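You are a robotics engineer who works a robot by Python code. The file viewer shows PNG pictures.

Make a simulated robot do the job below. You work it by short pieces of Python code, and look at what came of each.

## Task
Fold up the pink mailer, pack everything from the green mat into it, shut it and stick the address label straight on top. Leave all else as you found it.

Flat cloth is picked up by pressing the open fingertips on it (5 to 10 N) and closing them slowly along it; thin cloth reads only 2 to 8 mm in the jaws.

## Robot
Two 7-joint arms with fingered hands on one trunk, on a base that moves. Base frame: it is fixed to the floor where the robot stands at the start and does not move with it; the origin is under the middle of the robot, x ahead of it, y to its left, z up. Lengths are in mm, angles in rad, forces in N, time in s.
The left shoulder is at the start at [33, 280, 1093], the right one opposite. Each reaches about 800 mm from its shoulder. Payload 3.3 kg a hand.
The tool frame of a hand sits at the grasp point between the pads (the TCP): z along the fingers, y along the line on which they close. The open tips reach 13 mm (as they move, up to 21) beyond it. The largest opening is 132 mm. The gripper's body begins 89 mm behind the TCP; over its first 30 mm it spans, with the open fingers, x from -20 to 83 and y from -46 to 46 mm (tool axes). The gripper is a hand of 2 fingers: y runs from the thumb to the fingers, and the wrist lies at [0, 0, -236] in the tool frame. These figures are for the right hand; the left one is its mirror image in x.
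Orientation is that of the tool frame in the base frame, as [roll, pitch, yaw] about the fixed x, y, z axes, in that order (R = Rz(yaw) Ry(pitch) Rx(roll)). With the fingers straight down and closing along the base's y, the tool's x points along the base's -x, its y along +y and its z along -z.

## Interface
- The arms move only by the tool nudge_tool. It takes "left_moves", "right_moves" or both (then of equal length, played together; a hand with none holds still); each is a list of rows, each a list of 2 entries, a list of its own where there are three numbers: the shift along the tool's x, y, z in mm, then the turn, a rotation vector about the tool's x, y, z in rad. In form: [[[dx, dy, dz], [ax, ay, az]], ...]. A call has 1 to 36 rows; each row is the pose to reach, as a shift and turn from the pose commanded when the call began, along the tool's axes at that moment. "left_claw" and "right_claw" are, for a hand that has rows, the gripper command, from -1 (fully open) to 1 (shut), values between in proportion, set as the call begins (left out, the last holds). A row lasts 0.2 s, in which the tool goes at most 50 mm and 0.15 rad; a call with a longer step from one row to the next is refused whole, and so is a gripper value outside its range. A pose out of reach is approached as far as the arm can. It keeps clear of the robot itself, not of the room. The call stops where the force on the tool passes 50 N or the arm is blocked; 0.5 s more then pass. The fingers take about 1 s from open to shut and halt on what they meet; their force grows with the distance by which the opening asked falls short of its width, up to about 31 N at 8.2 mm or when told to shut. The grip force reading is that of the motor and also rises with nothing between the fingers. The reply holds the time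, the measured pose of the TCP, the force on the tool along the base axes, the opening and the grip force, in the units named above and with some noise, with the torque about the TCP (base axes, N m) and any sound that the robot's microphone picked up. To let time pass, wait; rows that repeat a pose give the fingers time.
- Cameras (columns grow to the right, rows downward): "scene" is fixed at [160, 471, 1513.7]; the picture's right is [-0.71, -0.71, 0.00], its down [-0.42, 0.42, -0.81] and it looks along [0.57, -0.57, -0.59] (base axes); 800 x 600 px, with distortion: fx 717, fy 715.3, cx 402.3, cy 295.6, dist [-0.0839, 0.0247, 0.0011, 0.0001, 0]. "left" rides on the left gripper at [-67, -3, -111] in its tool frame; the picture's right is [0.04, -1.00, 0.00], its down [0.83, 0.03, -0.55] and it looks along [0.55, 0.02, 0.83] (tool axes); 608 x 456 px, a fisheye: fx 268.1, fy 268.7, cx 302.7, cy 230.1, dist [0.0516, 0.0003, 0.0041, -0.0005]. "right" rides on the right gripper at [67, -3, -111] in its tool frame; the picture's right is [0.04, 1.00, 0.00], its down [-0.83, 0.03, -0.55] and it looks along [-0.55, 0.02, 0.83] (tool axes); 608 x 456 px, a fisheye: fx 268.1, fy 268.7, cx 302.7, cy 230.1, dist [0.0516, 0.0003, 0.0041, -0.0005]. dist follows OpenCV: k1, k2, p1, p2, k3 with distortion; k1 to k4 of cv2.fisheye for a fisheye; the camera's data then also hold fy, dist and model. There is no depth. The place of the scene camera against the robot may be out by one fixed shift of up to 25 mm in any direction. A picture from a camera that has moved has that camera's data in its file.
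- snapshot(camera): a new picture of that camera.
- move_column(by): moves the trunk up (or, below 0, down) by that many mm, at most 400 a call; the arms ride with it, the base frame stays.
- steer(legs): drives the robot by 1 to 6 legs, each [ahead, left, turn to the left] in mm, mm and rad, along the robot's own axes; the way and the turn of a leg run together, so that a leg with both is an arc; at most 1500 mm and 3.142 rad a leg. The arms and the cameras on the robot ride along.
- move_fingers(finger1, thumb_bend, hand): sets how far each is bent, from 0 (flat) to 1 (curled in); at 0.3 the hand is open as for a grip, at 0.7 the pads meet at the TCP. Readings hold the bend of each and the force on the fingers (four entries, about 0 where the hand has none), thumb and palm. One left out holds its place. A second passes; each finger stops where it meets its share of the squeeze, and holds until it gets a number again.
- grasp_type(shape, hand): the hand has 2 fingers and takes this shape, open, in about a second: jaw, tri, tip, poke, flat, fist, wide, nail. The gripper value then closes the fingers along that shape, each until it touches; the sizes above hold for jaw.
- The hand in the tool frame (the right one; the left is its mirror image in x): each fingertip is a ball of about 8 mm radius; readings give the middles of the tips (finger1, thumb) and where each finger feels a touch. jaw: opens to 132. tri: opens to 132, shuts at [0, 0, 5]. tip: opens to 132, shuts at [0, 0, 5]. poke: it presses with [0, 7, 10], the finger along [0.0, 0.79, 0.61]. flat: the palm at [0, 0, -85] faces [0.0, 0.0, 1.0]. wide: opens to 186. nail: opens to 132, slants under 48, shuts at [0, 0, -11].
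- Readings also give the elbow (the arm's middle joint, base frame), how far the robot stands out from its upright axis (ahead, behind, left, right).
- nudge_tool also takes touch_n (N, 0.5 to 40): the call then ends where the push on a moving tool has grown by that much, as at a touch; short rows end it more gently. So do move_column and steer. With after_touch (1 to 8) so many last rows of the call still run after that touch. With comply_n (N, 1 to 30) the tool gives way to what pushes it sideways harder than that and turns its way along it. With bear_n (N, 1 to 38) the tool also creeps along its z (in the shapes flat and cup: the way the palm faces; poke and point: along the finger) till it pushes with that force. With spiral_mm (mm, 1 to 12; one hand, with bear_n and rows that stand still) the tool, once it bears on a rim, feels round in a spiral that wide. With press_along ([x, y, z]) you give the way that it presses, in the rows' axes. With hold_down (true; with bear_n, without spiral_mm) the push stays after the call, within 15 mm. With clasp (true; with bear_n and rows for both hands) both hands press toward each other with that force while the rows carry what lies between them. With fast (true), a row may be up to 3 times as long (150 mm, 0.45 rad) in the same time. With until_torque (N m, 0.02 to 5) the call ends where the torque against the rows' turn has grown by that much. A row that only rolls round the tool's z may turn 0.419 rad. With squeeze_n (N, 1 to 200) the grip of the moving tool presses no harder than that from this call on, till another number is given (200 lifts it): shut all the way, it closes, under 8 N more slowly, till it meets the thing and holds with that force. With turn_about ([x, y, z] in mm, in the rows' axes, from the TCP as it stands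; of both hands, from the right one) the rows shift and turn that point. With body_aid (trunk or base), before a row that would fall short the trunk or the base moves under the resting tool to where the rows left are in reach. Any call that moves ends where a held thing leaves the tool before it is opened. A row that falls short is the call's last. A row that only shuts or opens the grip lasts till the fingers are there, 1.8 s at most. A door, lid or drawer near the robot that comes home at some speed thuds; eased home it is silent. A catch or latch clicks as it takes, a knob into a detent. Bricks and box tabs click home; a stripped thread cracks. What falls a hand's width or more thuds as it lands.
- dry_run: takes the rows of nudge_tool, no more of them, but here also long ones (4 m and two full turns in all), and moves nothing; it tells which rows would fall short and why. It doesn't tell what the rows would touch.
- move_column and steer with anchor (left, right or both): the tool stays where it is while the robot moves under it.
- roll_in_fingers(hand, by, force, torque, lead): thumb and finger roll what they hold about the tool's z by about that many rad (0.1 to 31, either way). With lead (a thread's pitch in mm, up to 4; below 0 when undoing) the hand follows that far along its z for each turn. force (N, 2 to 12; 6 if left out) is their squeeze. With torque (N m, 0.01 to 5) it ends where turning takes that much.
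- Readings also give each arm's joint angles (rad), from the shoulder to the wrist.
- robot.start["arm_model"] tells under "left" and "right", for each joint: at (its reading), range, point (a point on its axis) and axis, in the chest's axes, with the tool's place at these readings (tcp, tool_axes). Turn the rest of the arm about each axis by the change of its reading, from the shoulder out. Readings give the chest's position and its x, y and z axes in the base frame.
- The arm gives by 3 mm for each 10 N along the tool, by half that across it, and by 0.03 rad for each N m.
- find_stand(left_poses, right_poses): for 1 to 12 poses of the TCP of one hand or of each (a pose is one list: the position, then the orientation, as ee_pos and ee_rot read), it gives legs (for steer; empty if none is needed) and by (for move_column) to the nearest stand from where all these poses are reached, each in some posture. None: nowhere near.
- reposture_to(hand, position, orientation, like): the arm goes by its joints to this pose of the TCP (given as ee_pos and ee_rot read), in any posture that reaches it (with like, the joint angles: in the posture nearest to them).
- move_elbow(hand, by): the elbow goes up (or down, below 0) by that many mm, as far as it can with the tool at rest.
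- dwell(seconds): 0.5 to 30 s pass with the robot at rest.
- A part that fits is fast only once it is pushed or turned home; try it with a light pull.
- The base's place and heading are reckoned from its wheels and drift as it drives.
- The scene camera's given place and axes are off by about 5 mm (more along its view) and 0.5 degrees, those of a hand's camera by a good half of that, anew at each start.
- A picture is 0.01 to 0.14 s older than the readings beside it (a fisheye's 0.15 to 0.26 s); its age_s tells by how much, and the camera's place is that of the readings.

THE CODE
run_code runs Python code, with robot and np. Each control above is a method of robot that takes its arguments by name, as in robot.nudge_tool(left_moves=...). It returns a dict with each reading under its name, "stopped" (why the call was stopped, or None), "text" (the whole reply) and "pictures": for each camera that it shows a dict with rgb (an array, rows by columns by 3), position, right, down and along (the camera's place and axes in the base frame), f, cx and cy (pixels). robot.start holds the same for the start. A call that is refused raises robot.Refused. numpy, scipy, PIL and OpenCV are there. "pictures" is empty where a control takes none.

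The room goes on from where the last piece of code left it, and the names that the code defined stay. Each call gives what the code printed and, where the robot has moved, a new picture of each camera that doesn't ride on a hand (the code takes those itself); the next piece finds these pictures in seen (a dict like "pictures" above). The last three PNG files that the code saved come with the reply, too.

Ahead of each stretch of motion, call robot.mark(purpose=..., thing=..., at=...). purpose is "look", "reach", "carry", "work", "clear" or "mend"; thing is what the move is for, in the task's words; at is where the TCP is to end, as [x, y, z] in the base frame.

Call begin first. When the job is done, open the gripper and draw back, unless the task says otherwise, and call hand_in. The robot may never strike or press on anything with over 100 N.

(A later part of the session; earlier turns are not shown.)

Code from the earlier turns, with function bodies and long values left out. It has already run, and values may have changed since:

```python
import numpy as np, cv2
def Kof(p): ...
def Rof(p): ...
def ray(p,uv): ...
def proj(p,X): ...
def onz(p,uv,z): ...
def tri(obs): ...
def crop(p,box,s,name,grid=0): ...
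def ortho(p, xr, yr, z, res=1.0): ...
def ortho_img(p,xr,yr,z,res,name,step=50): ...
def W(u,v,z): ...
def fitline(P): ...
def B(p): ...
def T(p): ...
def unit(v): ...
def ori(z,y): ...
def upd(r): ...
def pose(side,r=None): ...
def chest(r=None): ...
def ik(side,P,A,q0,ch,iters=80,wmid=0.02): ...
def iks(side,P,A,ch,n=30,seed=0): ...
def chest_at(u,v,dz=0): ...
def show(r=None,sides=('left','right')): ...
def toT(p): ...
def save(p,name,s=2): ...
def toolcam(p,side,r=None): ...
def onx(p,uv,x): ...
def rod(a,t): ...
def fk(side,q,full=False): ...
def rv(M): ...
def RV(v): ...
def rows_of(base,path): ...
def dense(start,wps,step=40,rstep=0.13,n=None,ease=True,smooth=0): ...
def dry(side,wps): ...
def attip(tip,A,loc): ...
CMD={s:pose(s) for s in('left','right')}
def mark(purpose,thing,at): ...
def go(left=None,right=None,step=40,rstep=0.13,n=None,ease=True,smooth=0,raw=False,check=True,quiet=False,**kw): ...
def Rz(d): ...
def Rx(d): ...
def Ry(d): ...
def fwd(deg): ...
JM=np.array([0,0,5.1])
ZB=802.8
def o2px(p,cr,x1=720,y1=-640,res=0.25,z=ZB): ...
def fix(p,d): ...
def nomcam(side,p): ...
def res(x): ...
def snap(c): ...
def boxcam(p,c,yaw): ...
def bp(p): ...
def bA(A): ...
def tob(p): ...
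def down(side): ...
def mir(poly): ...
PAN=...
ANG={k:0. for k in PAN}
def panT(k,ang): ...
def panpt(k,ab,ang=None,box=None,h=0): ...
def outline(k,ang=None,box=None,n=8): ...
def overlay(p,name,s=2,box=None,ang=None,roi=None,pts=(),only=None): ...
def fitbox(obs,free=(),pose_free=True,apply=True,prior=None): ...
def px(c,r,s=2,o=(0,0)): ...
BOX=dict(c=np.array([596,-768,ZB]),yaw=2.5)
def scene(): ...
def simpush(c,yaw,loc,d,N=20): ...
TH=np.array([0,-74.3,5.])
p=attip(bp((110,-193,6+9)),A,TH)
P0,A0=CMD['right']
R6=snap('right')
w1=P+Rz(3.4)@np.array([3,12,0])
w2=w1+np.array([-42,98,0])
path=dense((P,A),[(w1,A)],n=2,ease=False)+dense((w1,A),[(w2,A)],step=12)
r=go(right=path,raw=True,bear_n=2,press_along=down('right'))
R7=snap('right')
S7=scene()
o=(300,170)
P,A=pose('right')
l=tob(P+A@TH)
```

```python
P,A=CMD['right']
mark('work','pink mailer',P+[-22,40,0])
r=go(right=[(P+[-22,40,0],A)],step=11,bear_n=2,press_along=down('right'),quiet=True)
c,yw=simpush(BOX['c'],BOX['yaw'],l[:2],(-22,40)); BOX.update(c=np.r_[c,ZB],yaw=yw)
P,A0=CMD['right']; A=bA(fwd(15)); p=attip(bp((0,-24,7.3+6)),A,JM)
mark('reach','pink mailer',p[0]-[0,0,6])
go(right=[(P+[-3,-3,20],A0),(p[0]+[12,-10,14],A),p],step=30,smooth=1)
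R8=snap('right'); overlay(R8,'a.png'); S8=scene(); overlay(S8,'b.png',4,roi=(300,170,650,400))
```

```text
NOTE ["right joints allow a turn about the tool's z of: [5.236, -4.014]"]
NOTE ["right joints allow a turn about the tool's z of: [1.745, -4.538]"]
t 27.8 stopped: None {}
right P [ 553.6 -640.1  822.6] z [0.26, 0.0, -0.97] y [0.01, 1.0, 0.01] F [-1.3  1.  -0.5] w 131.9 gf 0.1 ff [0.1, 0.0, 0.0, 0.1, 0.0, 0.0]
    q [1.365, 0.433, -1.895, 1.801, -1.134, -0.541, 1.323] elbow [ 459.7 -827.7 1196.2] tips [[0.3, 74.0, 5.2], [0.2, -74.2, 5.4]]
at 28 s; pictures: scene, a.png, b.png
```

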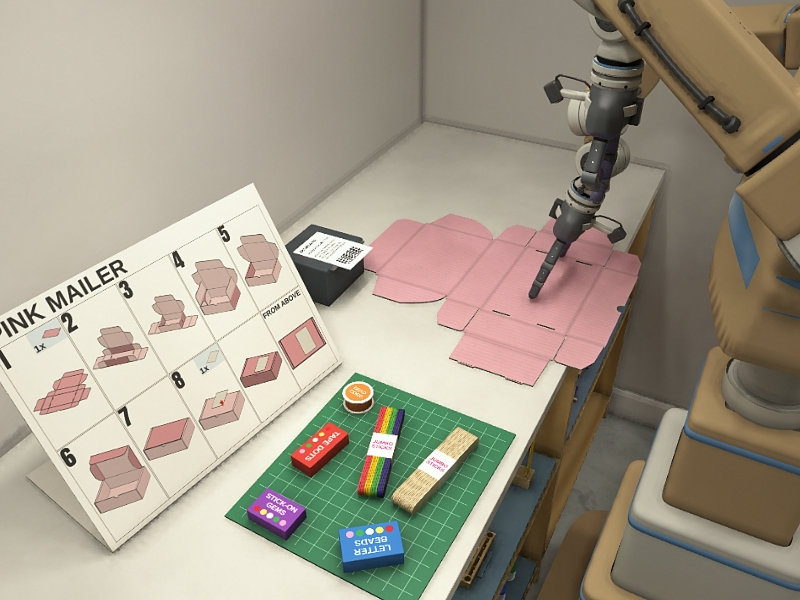

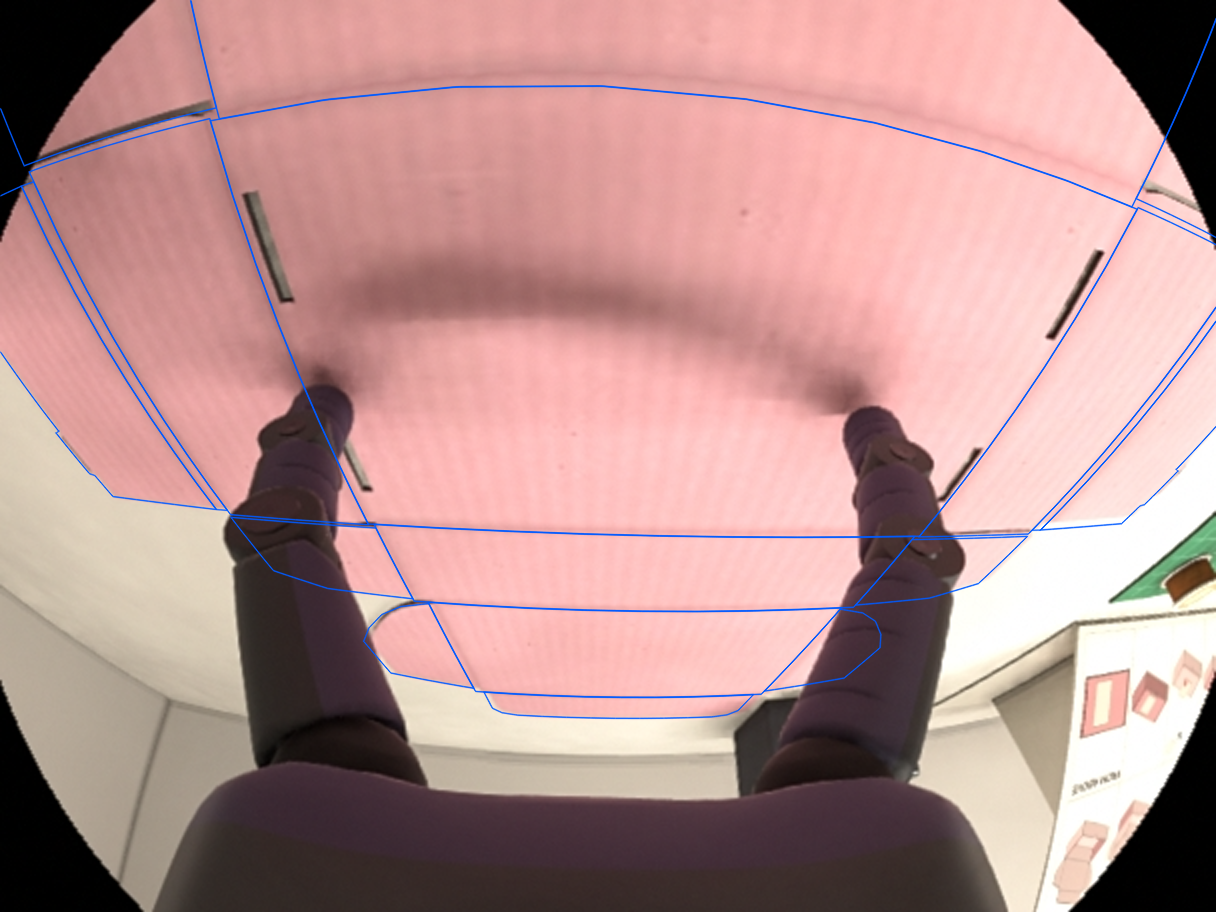

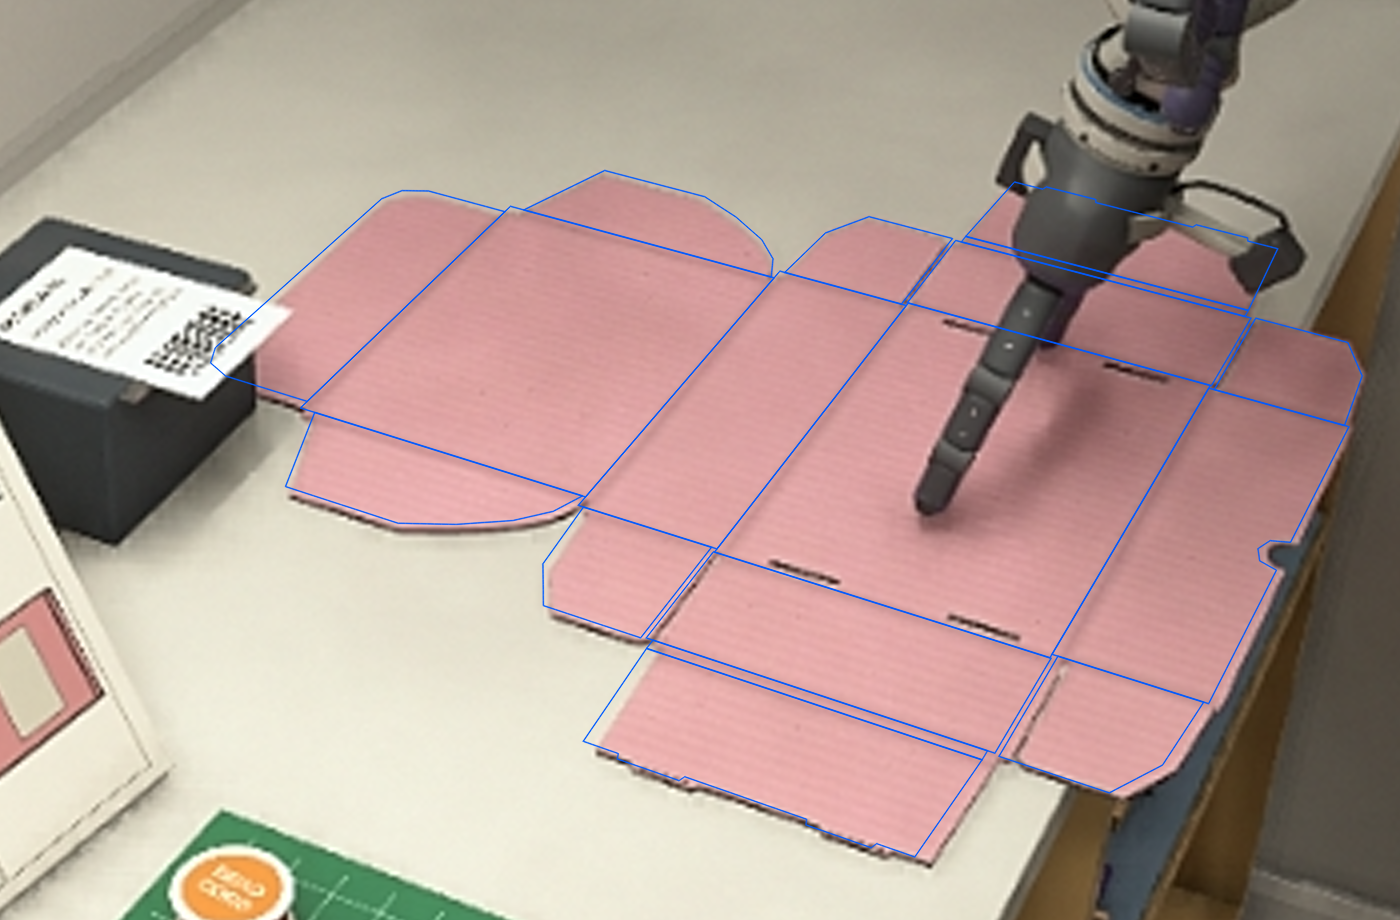

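```python
def slots(p,d,s=2,o=(0,0)):
    key={'LFn':(-54,106),'LFf':(-24,106),'LBn':(24,106),'LBf':(54,106),'RFn':(-54,-106),'RFf':(-24,-106),'RBn':(24,-106),'RBf':(54,-106)}
    return [(p,'base',key[k],px(*v,s,o)) for k,v in d.items()]
fitbox(slots(R8,dict(RFn=(251,192),RFf=(287,301),RBf=(368,490),LFn=(1099,252),LFf=(1051,338),LBn=(977,450),LBf=(943,500)))+[(S8,'inL',(68,246),px(597,750,4,o)),(S8,'inL',(-68,246),px(932,861,4,o))])
# hand model (tool frame of the right hand; x mirrored for left)
FING={'poke':dict(th=[(-30,-92),(-29,-39),(-16,-10),(0.5,5.5)],f1=[(30,-92),(56,-47),(33,-26),(10.9,-33)]),
      'open':dict(th=[(-30,-92),(-57,-50),(-67.5,-20),(-74.3,5)],f1=[(30,-92),(57,-50),(67.5,-20),(74.1,5.2)]),
      'shut':dict(th=[(-30,-92),(-24,-42),(-14,-16),(-8.5,5)],f1=[(30,-92),(24,-42),(14,-16),(8,5)])}
def handpts(side,shape):
    out={}; F=FING[shape] if isinstance(shape,str) else shape
    for n,ch in F.items():
        S=[]
        for i,(r0,r1) in enumerate([(11,10.5),(10.5,9.5),(9,7.3)]):
            for f in np.linspace(0,1,7): 
                q=np.array(ch[i])*(1-f)+np.array(ch[i+1])*f; S.append((0,q[0],q[1],r0+(r1-r0)*f))
        out[n]=np.array(S)
    sg=1 if side=='right' else -1
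    out['palm']=np.array([(0,y,z,22) for y in(-25,0,25) for z in(-107,-125)]+[(-30*sg,y,z,12) for y in(-15,15) for z in(-120,-145)]+[(0,0,-150,36)],float)
    out['wrist']=np.array([(0,0,z,46) for z in(-185,-210)]+[(0,0,-240,55)],float)
    out['cam']=np.array([(74*sg,-3,-120,20),(50*sg,0,-130,12),(35*sg,0,-135,12),(60*sg,0,-150,8)],float)
    return out
def worldpts(side,shape,PA):
    return {k:np.c_[v[:,:3]@PA[1].T+PA[0],v[:,3]] for k,v in handpts(side,shape).items()}
def pandist(k,S,ang=None,box=None):
    ang=ang or ANG; box=box or BOX; Rk,tk=panT(k,ang); X=((S[:,:3]-box['c'])@Rz(box['yaw'])-tk)@Rk
    poly=np.array(PAN[k][2],np.float32)
    d=np.array([max(0,-cv2.pointPolygonTest(poly,(float(x[0]),float(x[1])),True)) for x in X])
    return np.min(np.hypot(d,np.maximum(np.abs(X[:,2]+.95)-.95,0))-S[:,3])
ZT=800.9; UE=452
def clear(side,shape,PA,ang=None,other=None,lim=8,box=None):
    Wp=worldpts(side,shape,PA); out={}
    for n,S in Wp.items():
        for k in PAN:
            d=pandist(k,S,ang,box)
            if d<lim: out[n+'-'+k]=round(float(d),1)
        d=np.min(np.hypot(np.maximum(S[:,2]-ZT,0),np.maximum(UE-S[:,0],0))-S[:,3])
        if d<lim: out[n+'-table']=round(float(d),1)
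        if other:
            for m,S2 in worldpts(*other).items():
                d=np.min(np.linalg.norm(S[:,None,:3]-S2[None,:,:3],axis=2)-S[:,None,3]-S2[None,:,3])
                if d<lim+12: out[n+'~'+m]=round(float(d),1)
    return out
PK=np.array([0,0.5,5.5])
def fwall(t,rho,h,b):
    t=np.radians(t); return bp((-73.5-rho*np.cos(t)-h*np.sin(t),b,-1+rho*np.sin(t)-h*np.cos(t)))
holdR=attip(bp((0,-24,7.3)),bA(fwd(15)),JM)
for zz,yy in [((0.3,-0.35,-0.89),(0.55,-0.8,0)),((0.25,-0.45,-0.89),(0.45,-0.9,0))]:
    A=ori(zz,yy); print(np.round(A.T,2).tolist())
    for t,rho,h in [(0,56,20),(30,55,11),(60,55,8.5),(90,55,8.5),(120,55,8.5)]:
        p=attip(fwall(t,rho,h,85),A,PK); print(t,clear('left','poke',p,{'front':t},('right','open',holdR)))
    w=[(np.array([440,-440,1000.]),Rz(70)@fwd(0)),(np.array([420,-440,930.]),Rz(140)@fwd(0)),attip(fwall(0,80,20,85),A,PK)]+[attip(fwall(t,55,9,85),A,PK) for t in(0,60,120)]
    print(dry('left',w))
```

```text
fit [ 550.6 -615.2  802.8] 0.13 {} res [ 0.  -0.1  0.7 -0.3  0.5  0.3  0.1 -0.4 -0.5  0.   0.6 -1.1 -1.7  0.3 -0.1 -0.2  0.   0.3]
[[0.82, 0.57, 0.05], [0.48, -0.75, 0.46], [0.3, -0.35, -0.89]]
0 {'th-front': 1.2, 'th-feL': 2.9}
30 {'th-front': 2.2, 'th-feL': 4.5}
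60 {'th-front': 0.2, 'th-feL': 7.5}
90 {'th-front': 0.1}
120 {'th-front': 0.0}
left hand would fall short: row 3 (row 3: the arm would meet the robot's body; short by 152.0 mm and 4.433 rad; another posture of the arm reaches the last pose; with body_aid the robot looks for a place from which the rows are in reach)
left fingertips at the last pose, as now bent (base frame): [[623.0, -356.0, 895.0], [630.0, -359.0, 856.0]]
[[0.89, 0.45, 0.03], [0.38, -0.78, 0.5], [0.24, -0.44, -0.87]]
0 {'th-front': 0.2, 'th-feL': 0.9}
30 {'th-front': 0.4, 'th-feL': 1.5}
60 {'th-front': 0.2, 'th-feL': 4.8}
90 {'th-front': 0.1}
120 {'th-front': 0.0}
left hand would fall short: row 3 (row 3: the arm would meet the robot's body; short by 153.0 mm and 4.59 rad; another posture of the arm reaches the last pose; with body_aid the robot looks for a place from which the rows are in reach)
left fingertips at the last pose, as now bent (base frame): [[623.0, -353.0, 895.0], [630.0, -359.0, 856.0]]
at 28 s; pictures: scene
```

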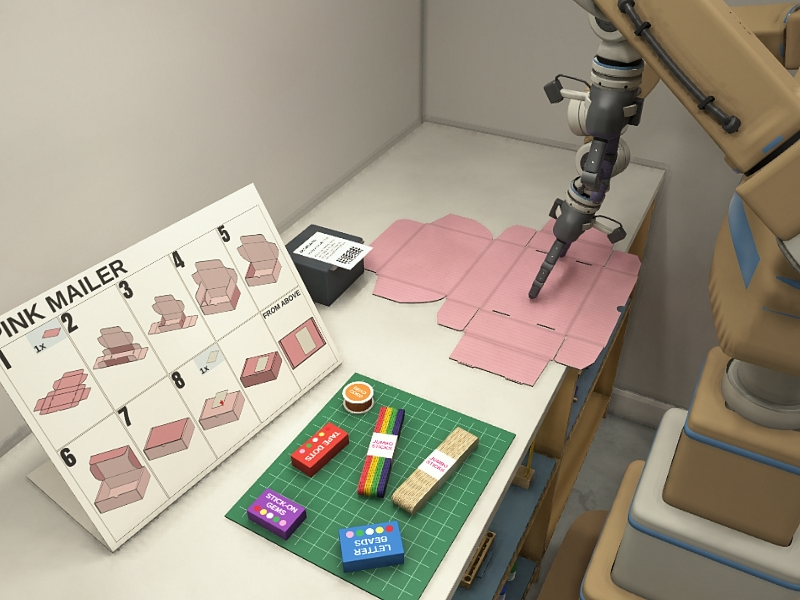

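```python
def rows_of(base,path):
    P0,A0=base; rows=[]; prev=np.zeros(3)
    for P,A in path:
        v=rv(A0.T@A); n=np.linalg.norm(v)
        if n>1e-6:
            alt=v*(n-2*np.pi)/n
            if np.linalg.norm(alt-prev)<np.linalg.norm(v-prev): v=alt
        prev=v; rows.append([[float(x) for x in A0.T@(np.array(P,float)-P0)],[float(x) for x in v]])
    return rows
for zz,yy in [((0.3,-0.35,-0.89),(0.55,-0.8,0)),((0.2,-0.38,-0.89),(0.55,-0.8,0)),((0.15,-0.45,-0.89),(0.6,-0.8,0))]:
    A=ori(zz,yy)
    w=[(np.array([450,-430,1010.]),Rz(70)@fwd(0)),(np.array([430,-430,930.]),Rx(-15)@Rz(140)@fwd(0)),attip(fwall(0,78,-40,110),A,PK),attip(fwall(0,78,21,105),A,PK),attip(fwall(0,56,21,85),A,PK)]+[attip(fwall(t,55,9,85),A,PK) for t in(0,60,120)]
    print(zz,dry('left',w))
    print([clear('left','poke',p,{'front':0},('right','open',holdR)) for p in w[2:5]])
```

```text
(0.3, -0.35, -0.89) every row is in reach
left fingertips at the last pose, as now bent (base frame): [[623.0, -356.0, 895.0], [630.0, -359.0, 856.0]]
[{}, {}, {'th-front': 1.8, 'th-feL': 3.4}]
(0.2, -0.38, -0.89) every row is in reach
left fingertips at the last pose, as now bent (base frame): [[626.0, -353.0, 895.0], [630.0, -359.0, 856.0]]
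[{}, {}, {'th-front': 0.2, 'th-feL': 1.7}]
(0.15, -0.45, -0.89) every row is in reach
left fingertips at the last pose, as now bent (base frame): [[628.0, -349.0, 895.0], [630.0, -359.0, 856.0]]
[{}, {}, {'th-front': 0.6, 'th-feL': 2.1}]
at 28 s; pictures: scene
```

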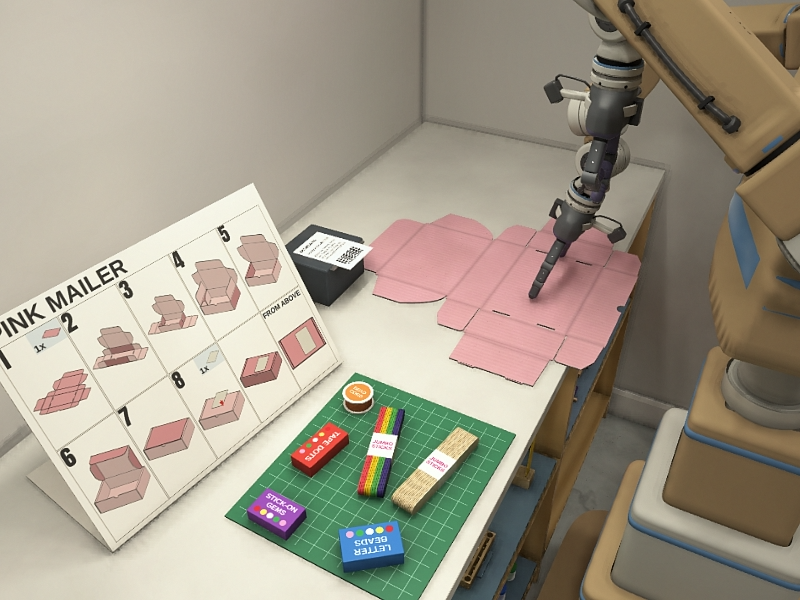

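```python
AF=ori((0.3,-0.35,-0.89),(0.55,-0.8,0))
print([clear('left','poke',attip(fwall(t,55,8.5,72),AF,PK),{'front':t},('right','open',holdR)) for t in(90,120,135)])
mark('work','pink mailer',holdR[0])
r=go(right=[(holdR[0]+[0,0,2],holdR[1])]+[(holdR[0]+[0,0,-1.5],holdR[1])]*5,raw=True,bear_n=15,hold_down=True,press_along=down('right'))
w=[(np.array([450,-430,1010.]),Rz(70)@fwd(0)),(np.array([425,-440,925.]),Rx(-15)@Rz(145)@fwd(0)),attip(fwall(0,80,-25,102),AF,PK),attip(fwall(0,80,16,94),AF,PK),attip(fwall(0,58,22,76),AF,PK)]
mark('reach','pink mailer front wall',w[-1][0])
CMD['left']=pose('left')
r=go(left=w,rstep=0.14,step=30); show(sides=['right'])
L9=snap('left'); overlay(L9,'a.png')
```

```text
[{'th-front': 0.1}, {'th-front': 0.0, 'f1~palm': 17.2}, {'th-front': -0.0, 'f1~palm': 15.4}]
NOTE ["right joints allow a turn about the tool's z of: [1.92, -4.538]"]
t 29.5 stopped: None {}
right P [ 552.7 -639.1  814.3] z [0.26, 0.0, -0.97] y [0.0, 1.0, 0.0] F [ 1.   0.1 13.5] w 131.7 gf 0.0 ff [5.0, 0.0, 0.1, 0.1, 8.4, 0.0]
    q [1.344, 0.426, -1.899, 1.78, -1.117, -0.557, 1.295] elbow [ 455.7 -823.5 1192.2] tips [[0.3, 74.9, 4.8], [0.7, -76.6, 3.7]]
NOTE ["left joints allow a turn about the tool's z of: [0.175, -3.316]"]
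t 37.0 stopped: None {}
left P [ 416.6 -537.3  784.6] z [0.3, -0.35, -0.89] y [0.48, -0.75, 0.46] F [-0.7  0.2 -0.4] w 0.0 gf 0.1 ff [0.1, 0.0, 0.0, 0.0, 0.1, 0.1]
    q [1.082, -0.215, -2.014, 1.588, -0.85, -0.864, 2.168] elbow [ 433.7 -256.7 1121.9] tips [[-0.3, 10.9, -33.1], [0.1, 0.5, 5.7]]
t 37.0 stopped: None {}
right P [ 552.5 -639.3  814.8] z [0.26, -0.0, -0.97] y [0.0, 1.0, 0.0] F [ 0.3  0.4 15.5] w 131.0 gf 0.0 ff [6.2, 0.0, 0.1, 0.0, 9.5, 0.1]
    q [1.339, 0.426, -1.901, 1.775, -1.112, -0.559, 1.29] elbow [ 459.5 -825.9 1189.2] tips [[0.1, 73.1, 5.2], [0.0, -74.5, 5.3]]
at 37 s; pictures: scene, a.png
```

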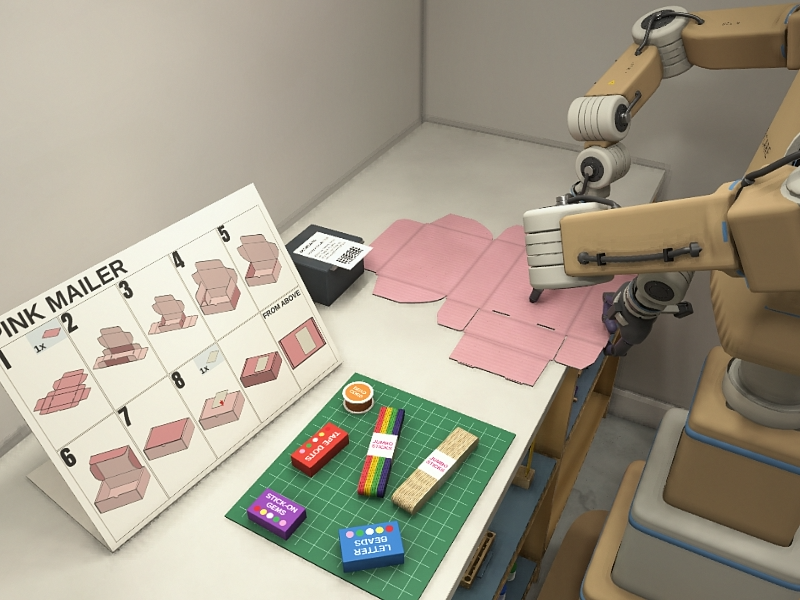

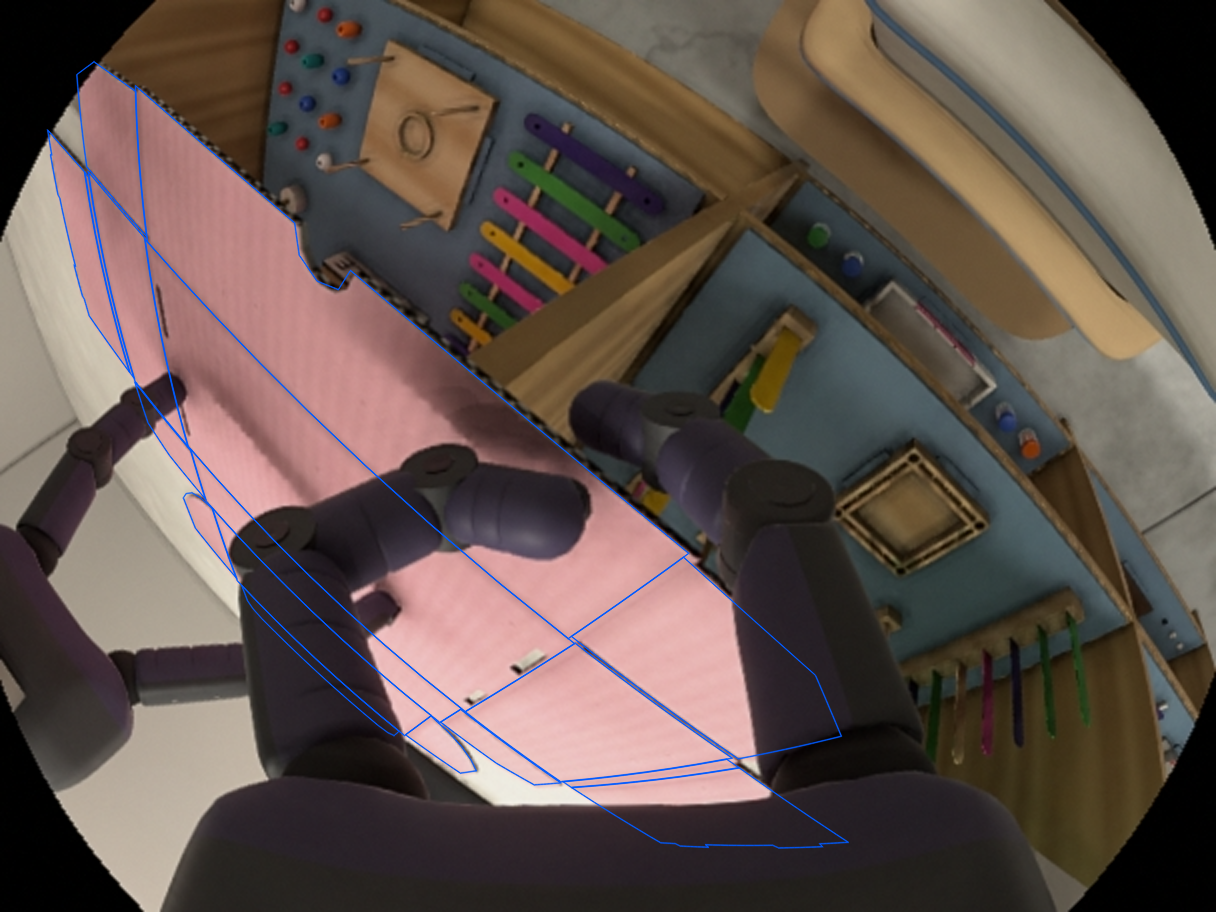

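```python
def arcF(pts): return [attip(fwall(t,rho,h,72),AF,PK) for t,rho,h in pts]
path=arcF([(0,54,19),(6,53,16),(15,53,13),(26,53,11),(38,54,9.5),(50,54,8.5),(62,54,8.5),(74,54,8.5),(86,54,8.5),(95,54,8.5),(100,54,8.5),(100,54,8.5),(100,54,8.5)])
mark('work','pink mailer front wall',path[-1][0])
r=go(left=path,raw=True); show(sides=['right']); print(r.get('left_touch'),r['left_torque'])
ANG['front']=100
L10=snap('left'); overlay(L10,'a.png'); R10=snap('right'); overlay(R10,'b.png')
```

```text
NOTE ["left joints allow a turn about the tool's z of: [1.396, -1.222]"]
t 40.1 stopped: None {}
left P [ 475.2 -541.3  864.6] z [0.3, -0.35, -0.89] y [0.48, -0.75, 0.46] F [-2.6 -1.1 -1.7] w 0.0 gf 0.0 ff [0.0, 0.1, 0.1, 0.1, 4.0, 0.0]
    q [1.258, -0.173, -1.782, 1.641, -1.094, -0.703, 2.243] elbow [ 462.4 -247.8 1171.1] tips [[-0.3, 10.9, -33.1], [-0.7, 2.1, 2.5]]
t 40.1 stopped: None {}
right P [ 553.  -639.3  814.8] z [0.26, 0.0, -0.96] y [0.01, 1.0, 0.0] F [ 1.6 -0.2 15. ] w 131.4 gf 0.1 ff [6.2, 0.0, 0.0, 0.1, 9.0, 0.0]
    q [1.337, 0.426, -1.901, 1.772, -1.108, -0.56, 1.29] elbow [ 459.5 -825.9 1189.2] tips [[0.5, 73.2, 6.2], [0.3, -75.1, 4.0]]
[None, [5.0, 5.1, 12.7]] [-0.03, 0.07, -0.06]
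at 40 s; pictures: scene, a.png, b.png
```

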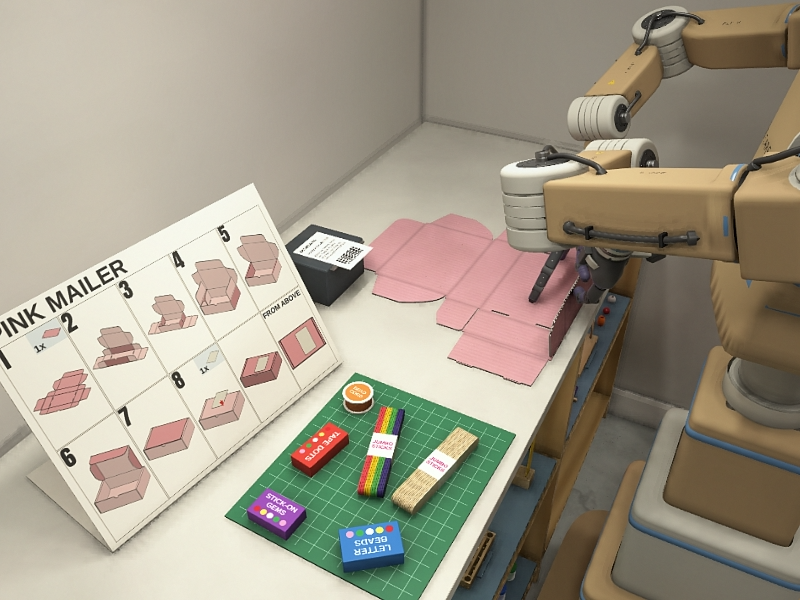

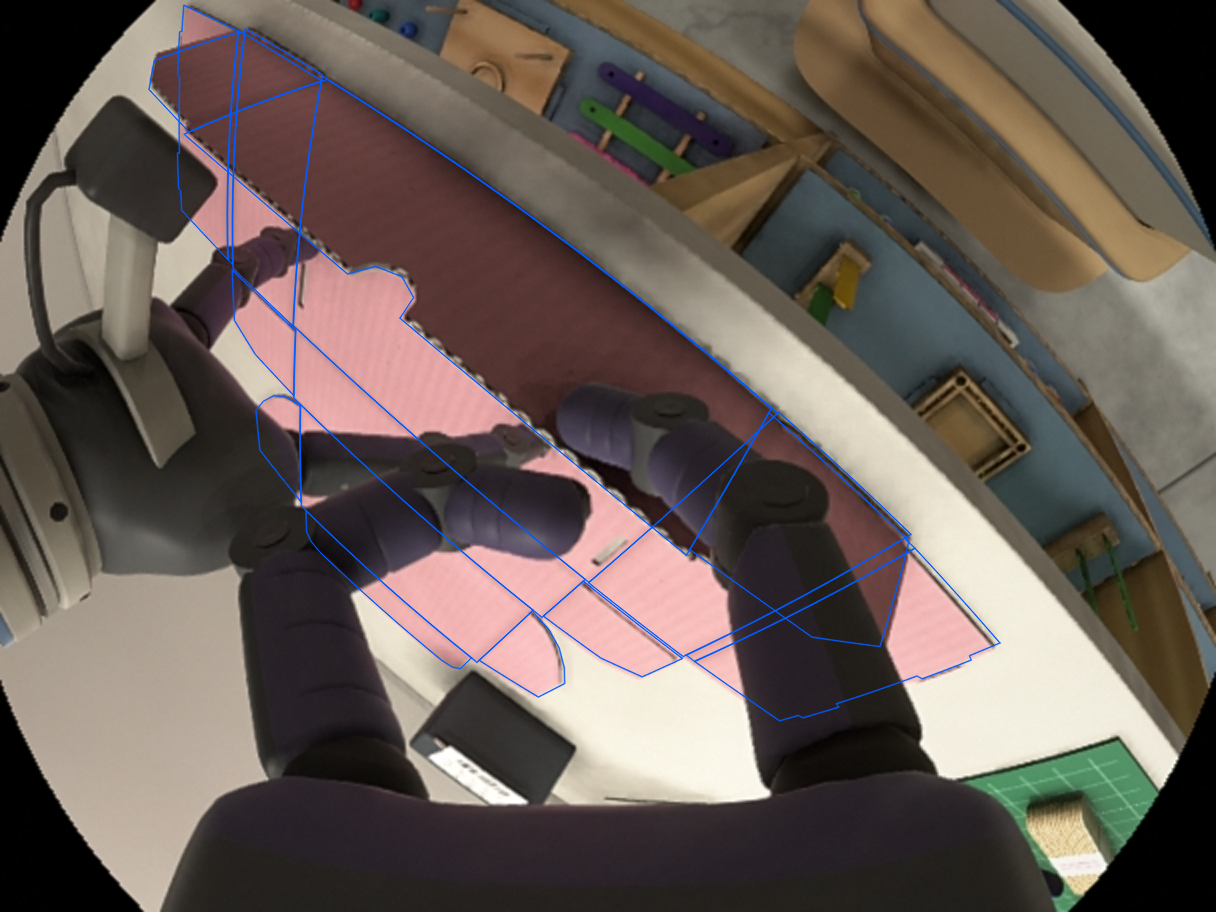

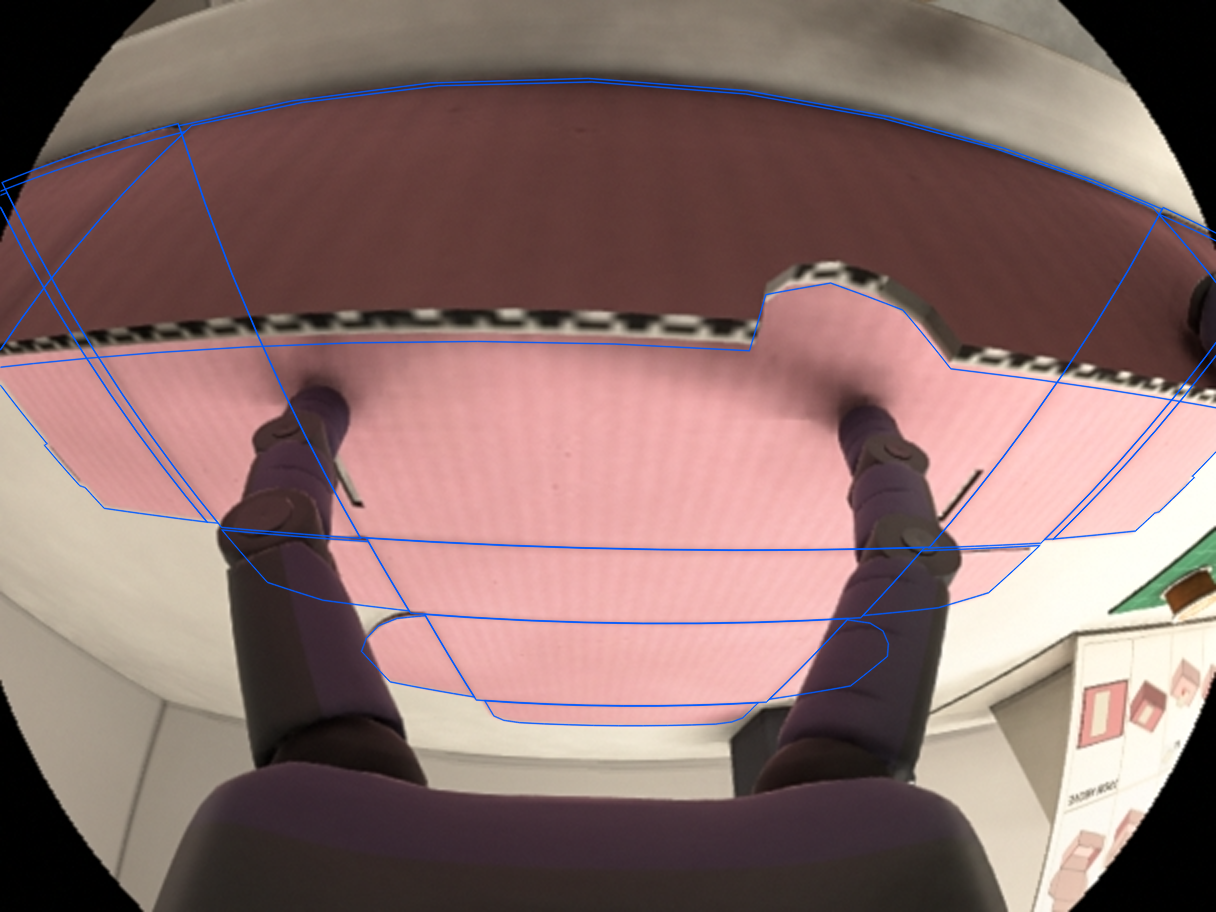

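```python
path=arcF([(92,54,8.5),(80,54,8.5),(68,54,8.5),(58,54,8.5),(58,54,8.5),(58,54,8.5)])
mark('work','pink mailer front wall',path[-1][0])
r=go(left=path,raw=True); print(r.get('left_touch'),r['left_torque'])
ANG['front']=70
L11=snap('left'); overlay(L11,'a.png'); R11=snap('right'); overlay(R11,'b.png')
```

```text
NOTE ["left joints allow a turn about the tool's z of: [0.698, -1.047]"]
t 41.4 stopped: None {}
left P [ 436.5 -542.2  851.3] z [0.3, -0.35, -0.89] y [0.48, -0.75, 0.46] F [ 0.1  0.7 -0.7] w 0.0 gf 0.2 ff [0.0, 0.0, 0.0, 0.0, 0.5, 0.0]
    q [1.204, -0.22, -1.833, 1.7, -1.141, -0.799, 2.365] elbow [ 451.  -261.3 1156.9] tips [[-0.3, 10.9, -33.1], [-0.1, 0.0, 5.1]]
[None, [6.0, 5.3, 3.5]] [0.05, 0.02, 0.0]
at 41 s; pictures: scene, a.png, b.png
```

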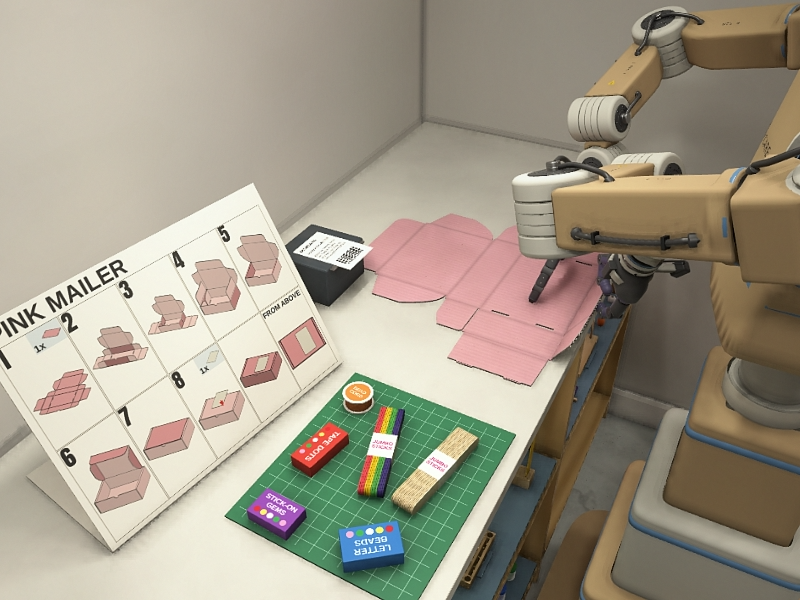

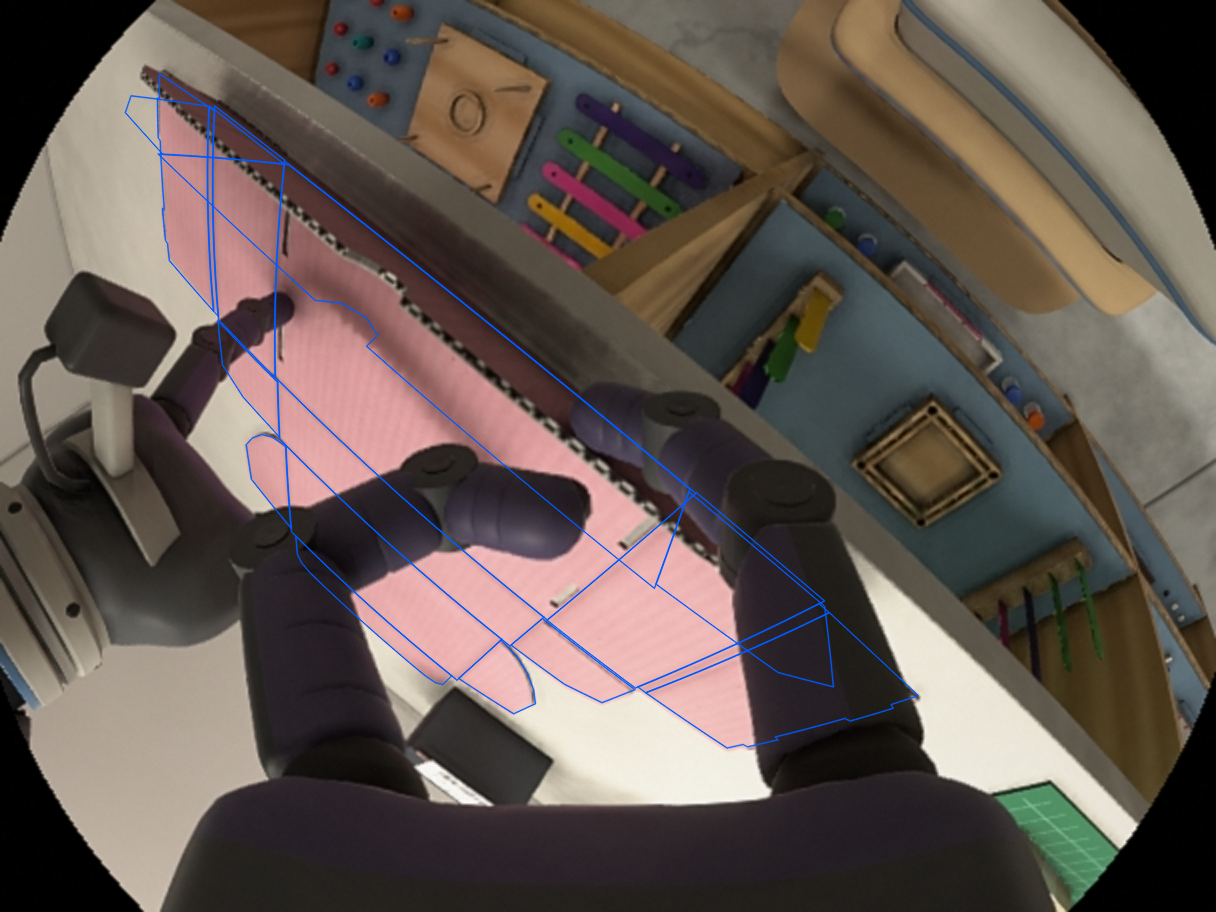

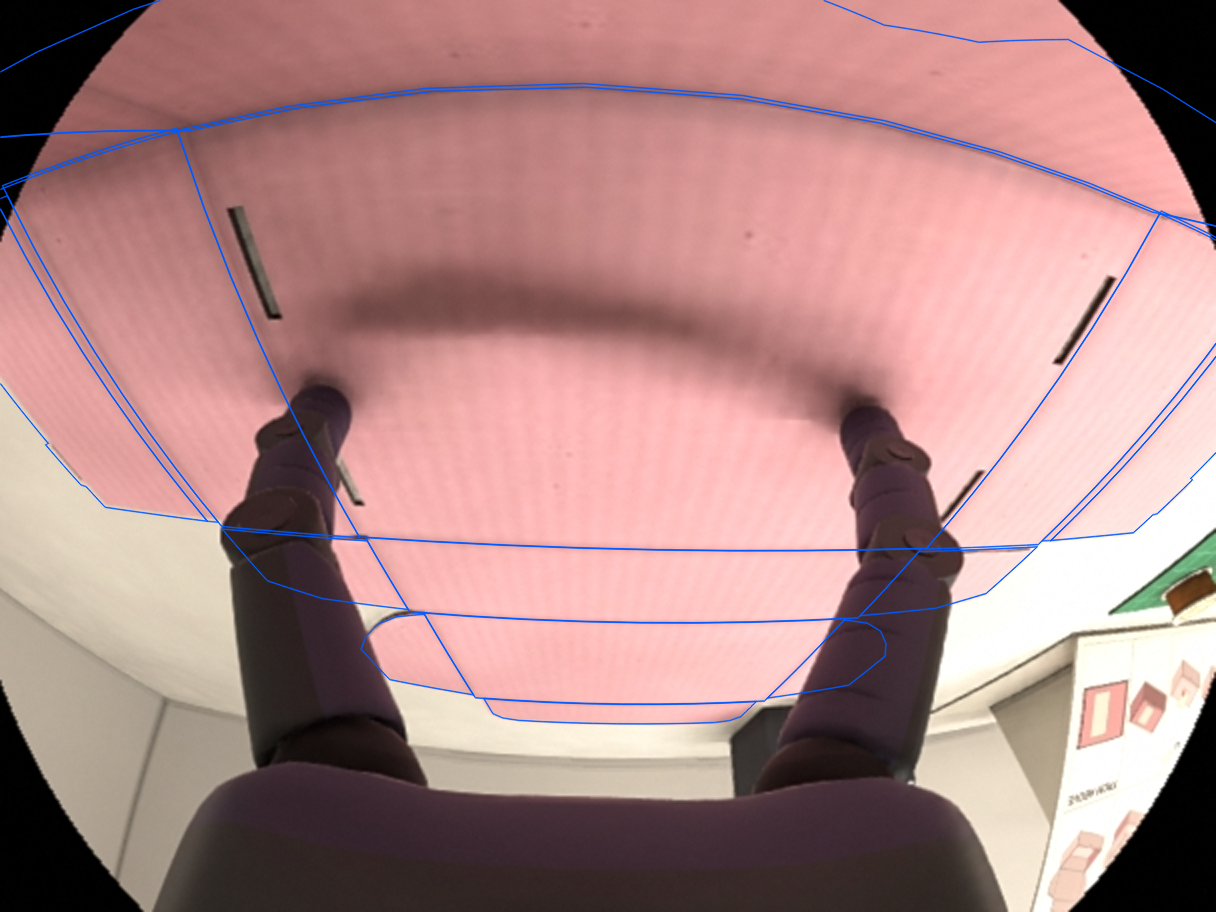

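```python
pts=[(72,54,8.5),(88,54,8.5),(104,53,9),(118,52,9.5),(130,51,10),(140,50,10.5)]
print([clear('left','poke',p,{'front':t[0]},('right','open',holdR)) for p,t in zip(arcF(pts),pts)][2:],clear('right','open',pose('right'),{'front':142}))
path=arcF(pts+[pts[-1]]*3)
mark('work','pink mailer front wall',path[-1][0])
r=go(left=path,raw=True); print(r.get('left_touch'),r['left_torque']); show(sides=['right'])
ANG['front']=140
R12=snap('right'); overlay(R12,'a.png')
path=arcF([(130,51,10),(116,52,9.5),(102,53,9),(88,54,8.5),(76,54,8.5),(76,54,8.5),(76,54,8.5)])
r=go(left=path,raw=True); print(r.get('left_touch'),r['left_torque'])
ANG['front']=85
L13=snap('left'); overlay(L13,'b.png'); R13=snap('right'); overlay(R13,'c.png')
```

```text
[{'th-front': 0.6}, {'th-front': 1.0, 'f1~palm': 18.4}, {'th-front': 1.5, 'f1~palm': 16.1}, {'th-front': 1.9, 'f1~f1': 18.8, 'f1~palm': 15.6}] {'th-base': -0.3, 'th-front': 6.4, 'th-outR': 7.6, 'th-table': 1.6, 'f1-base': -0.4, 'f1-front': 7.3, 'f1-table': 1.5}
NOTE ["left joints allow a turn about the tool's z of: [1.396, -1.571]"]
t 43.4 stopped: None {}
left P [ 504.4 -539.7  851.1] z [0.3, -0.35, -0.89] y [0.48, -0.75, 0.46] F [-2.9  1.3  2.3] w 0.0 gf 0.1 ff [0.0, 0.0, 0.1, 0.0, 4.6, 0.0]
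    q [1.269, -0.145, -1.808, 1.541, -0.981, -0.637, 2.103] elbow [ 462.3 -237.3 1172.9] tips [[-0.3, 10.9, -33.1], [-0.1, 1.6, 4.1]]
[None, [4.5, 3.7, 13.7]] [0.0, -0.01, 0.03]
t 43.4 stopped: None {}
right P [ 553.  -639.5  814.7] z [0.27, -0.0, -0.96] y [0.01, 1.0, -0.0] F [ 0.6  0.6 14.7] w 130.1 gf 0.0 ff [5.1, 0.1, 0.0, 0.0, 8.8, 0.1]
    q [1.34, 0.422, -1.901, 1.777, -1.119, -0.564, 1.3] elbow [ 456.9 -823.5 1189.8] tips [[-0.4, 74.3, 4.9], [0.5, -74.1, 4.6]]
NOTE ["left joints allow a turn about the tool's z of: [1.222, -1.047]"]
t 45.3 stopped: None {}
left P [ 453.1 -537.8  859.2] z [0.3, -0.35, -0.89] y [0.48, -0.75, 0.46] F [-0.3  0.7 -0.5] w 0.0 gf 0.0 ff [0.0, 0.0, 0.0, 0.0, 0.6, 0.1]
    q [1.229, -0.188, -1.792, 1.696, -1.147, -0.764, 2.325] elbow [ 459.5 -253.6 1160.5] tips [[-0.3, 10.9, -33.1], [0.0, -1.1, 5.7]]
[None, [5.9, 3.9, 4.3]] [0.05, 0.02, -0.01]
at 45 s; pictures: scene, a.png, b.png, c.png
```

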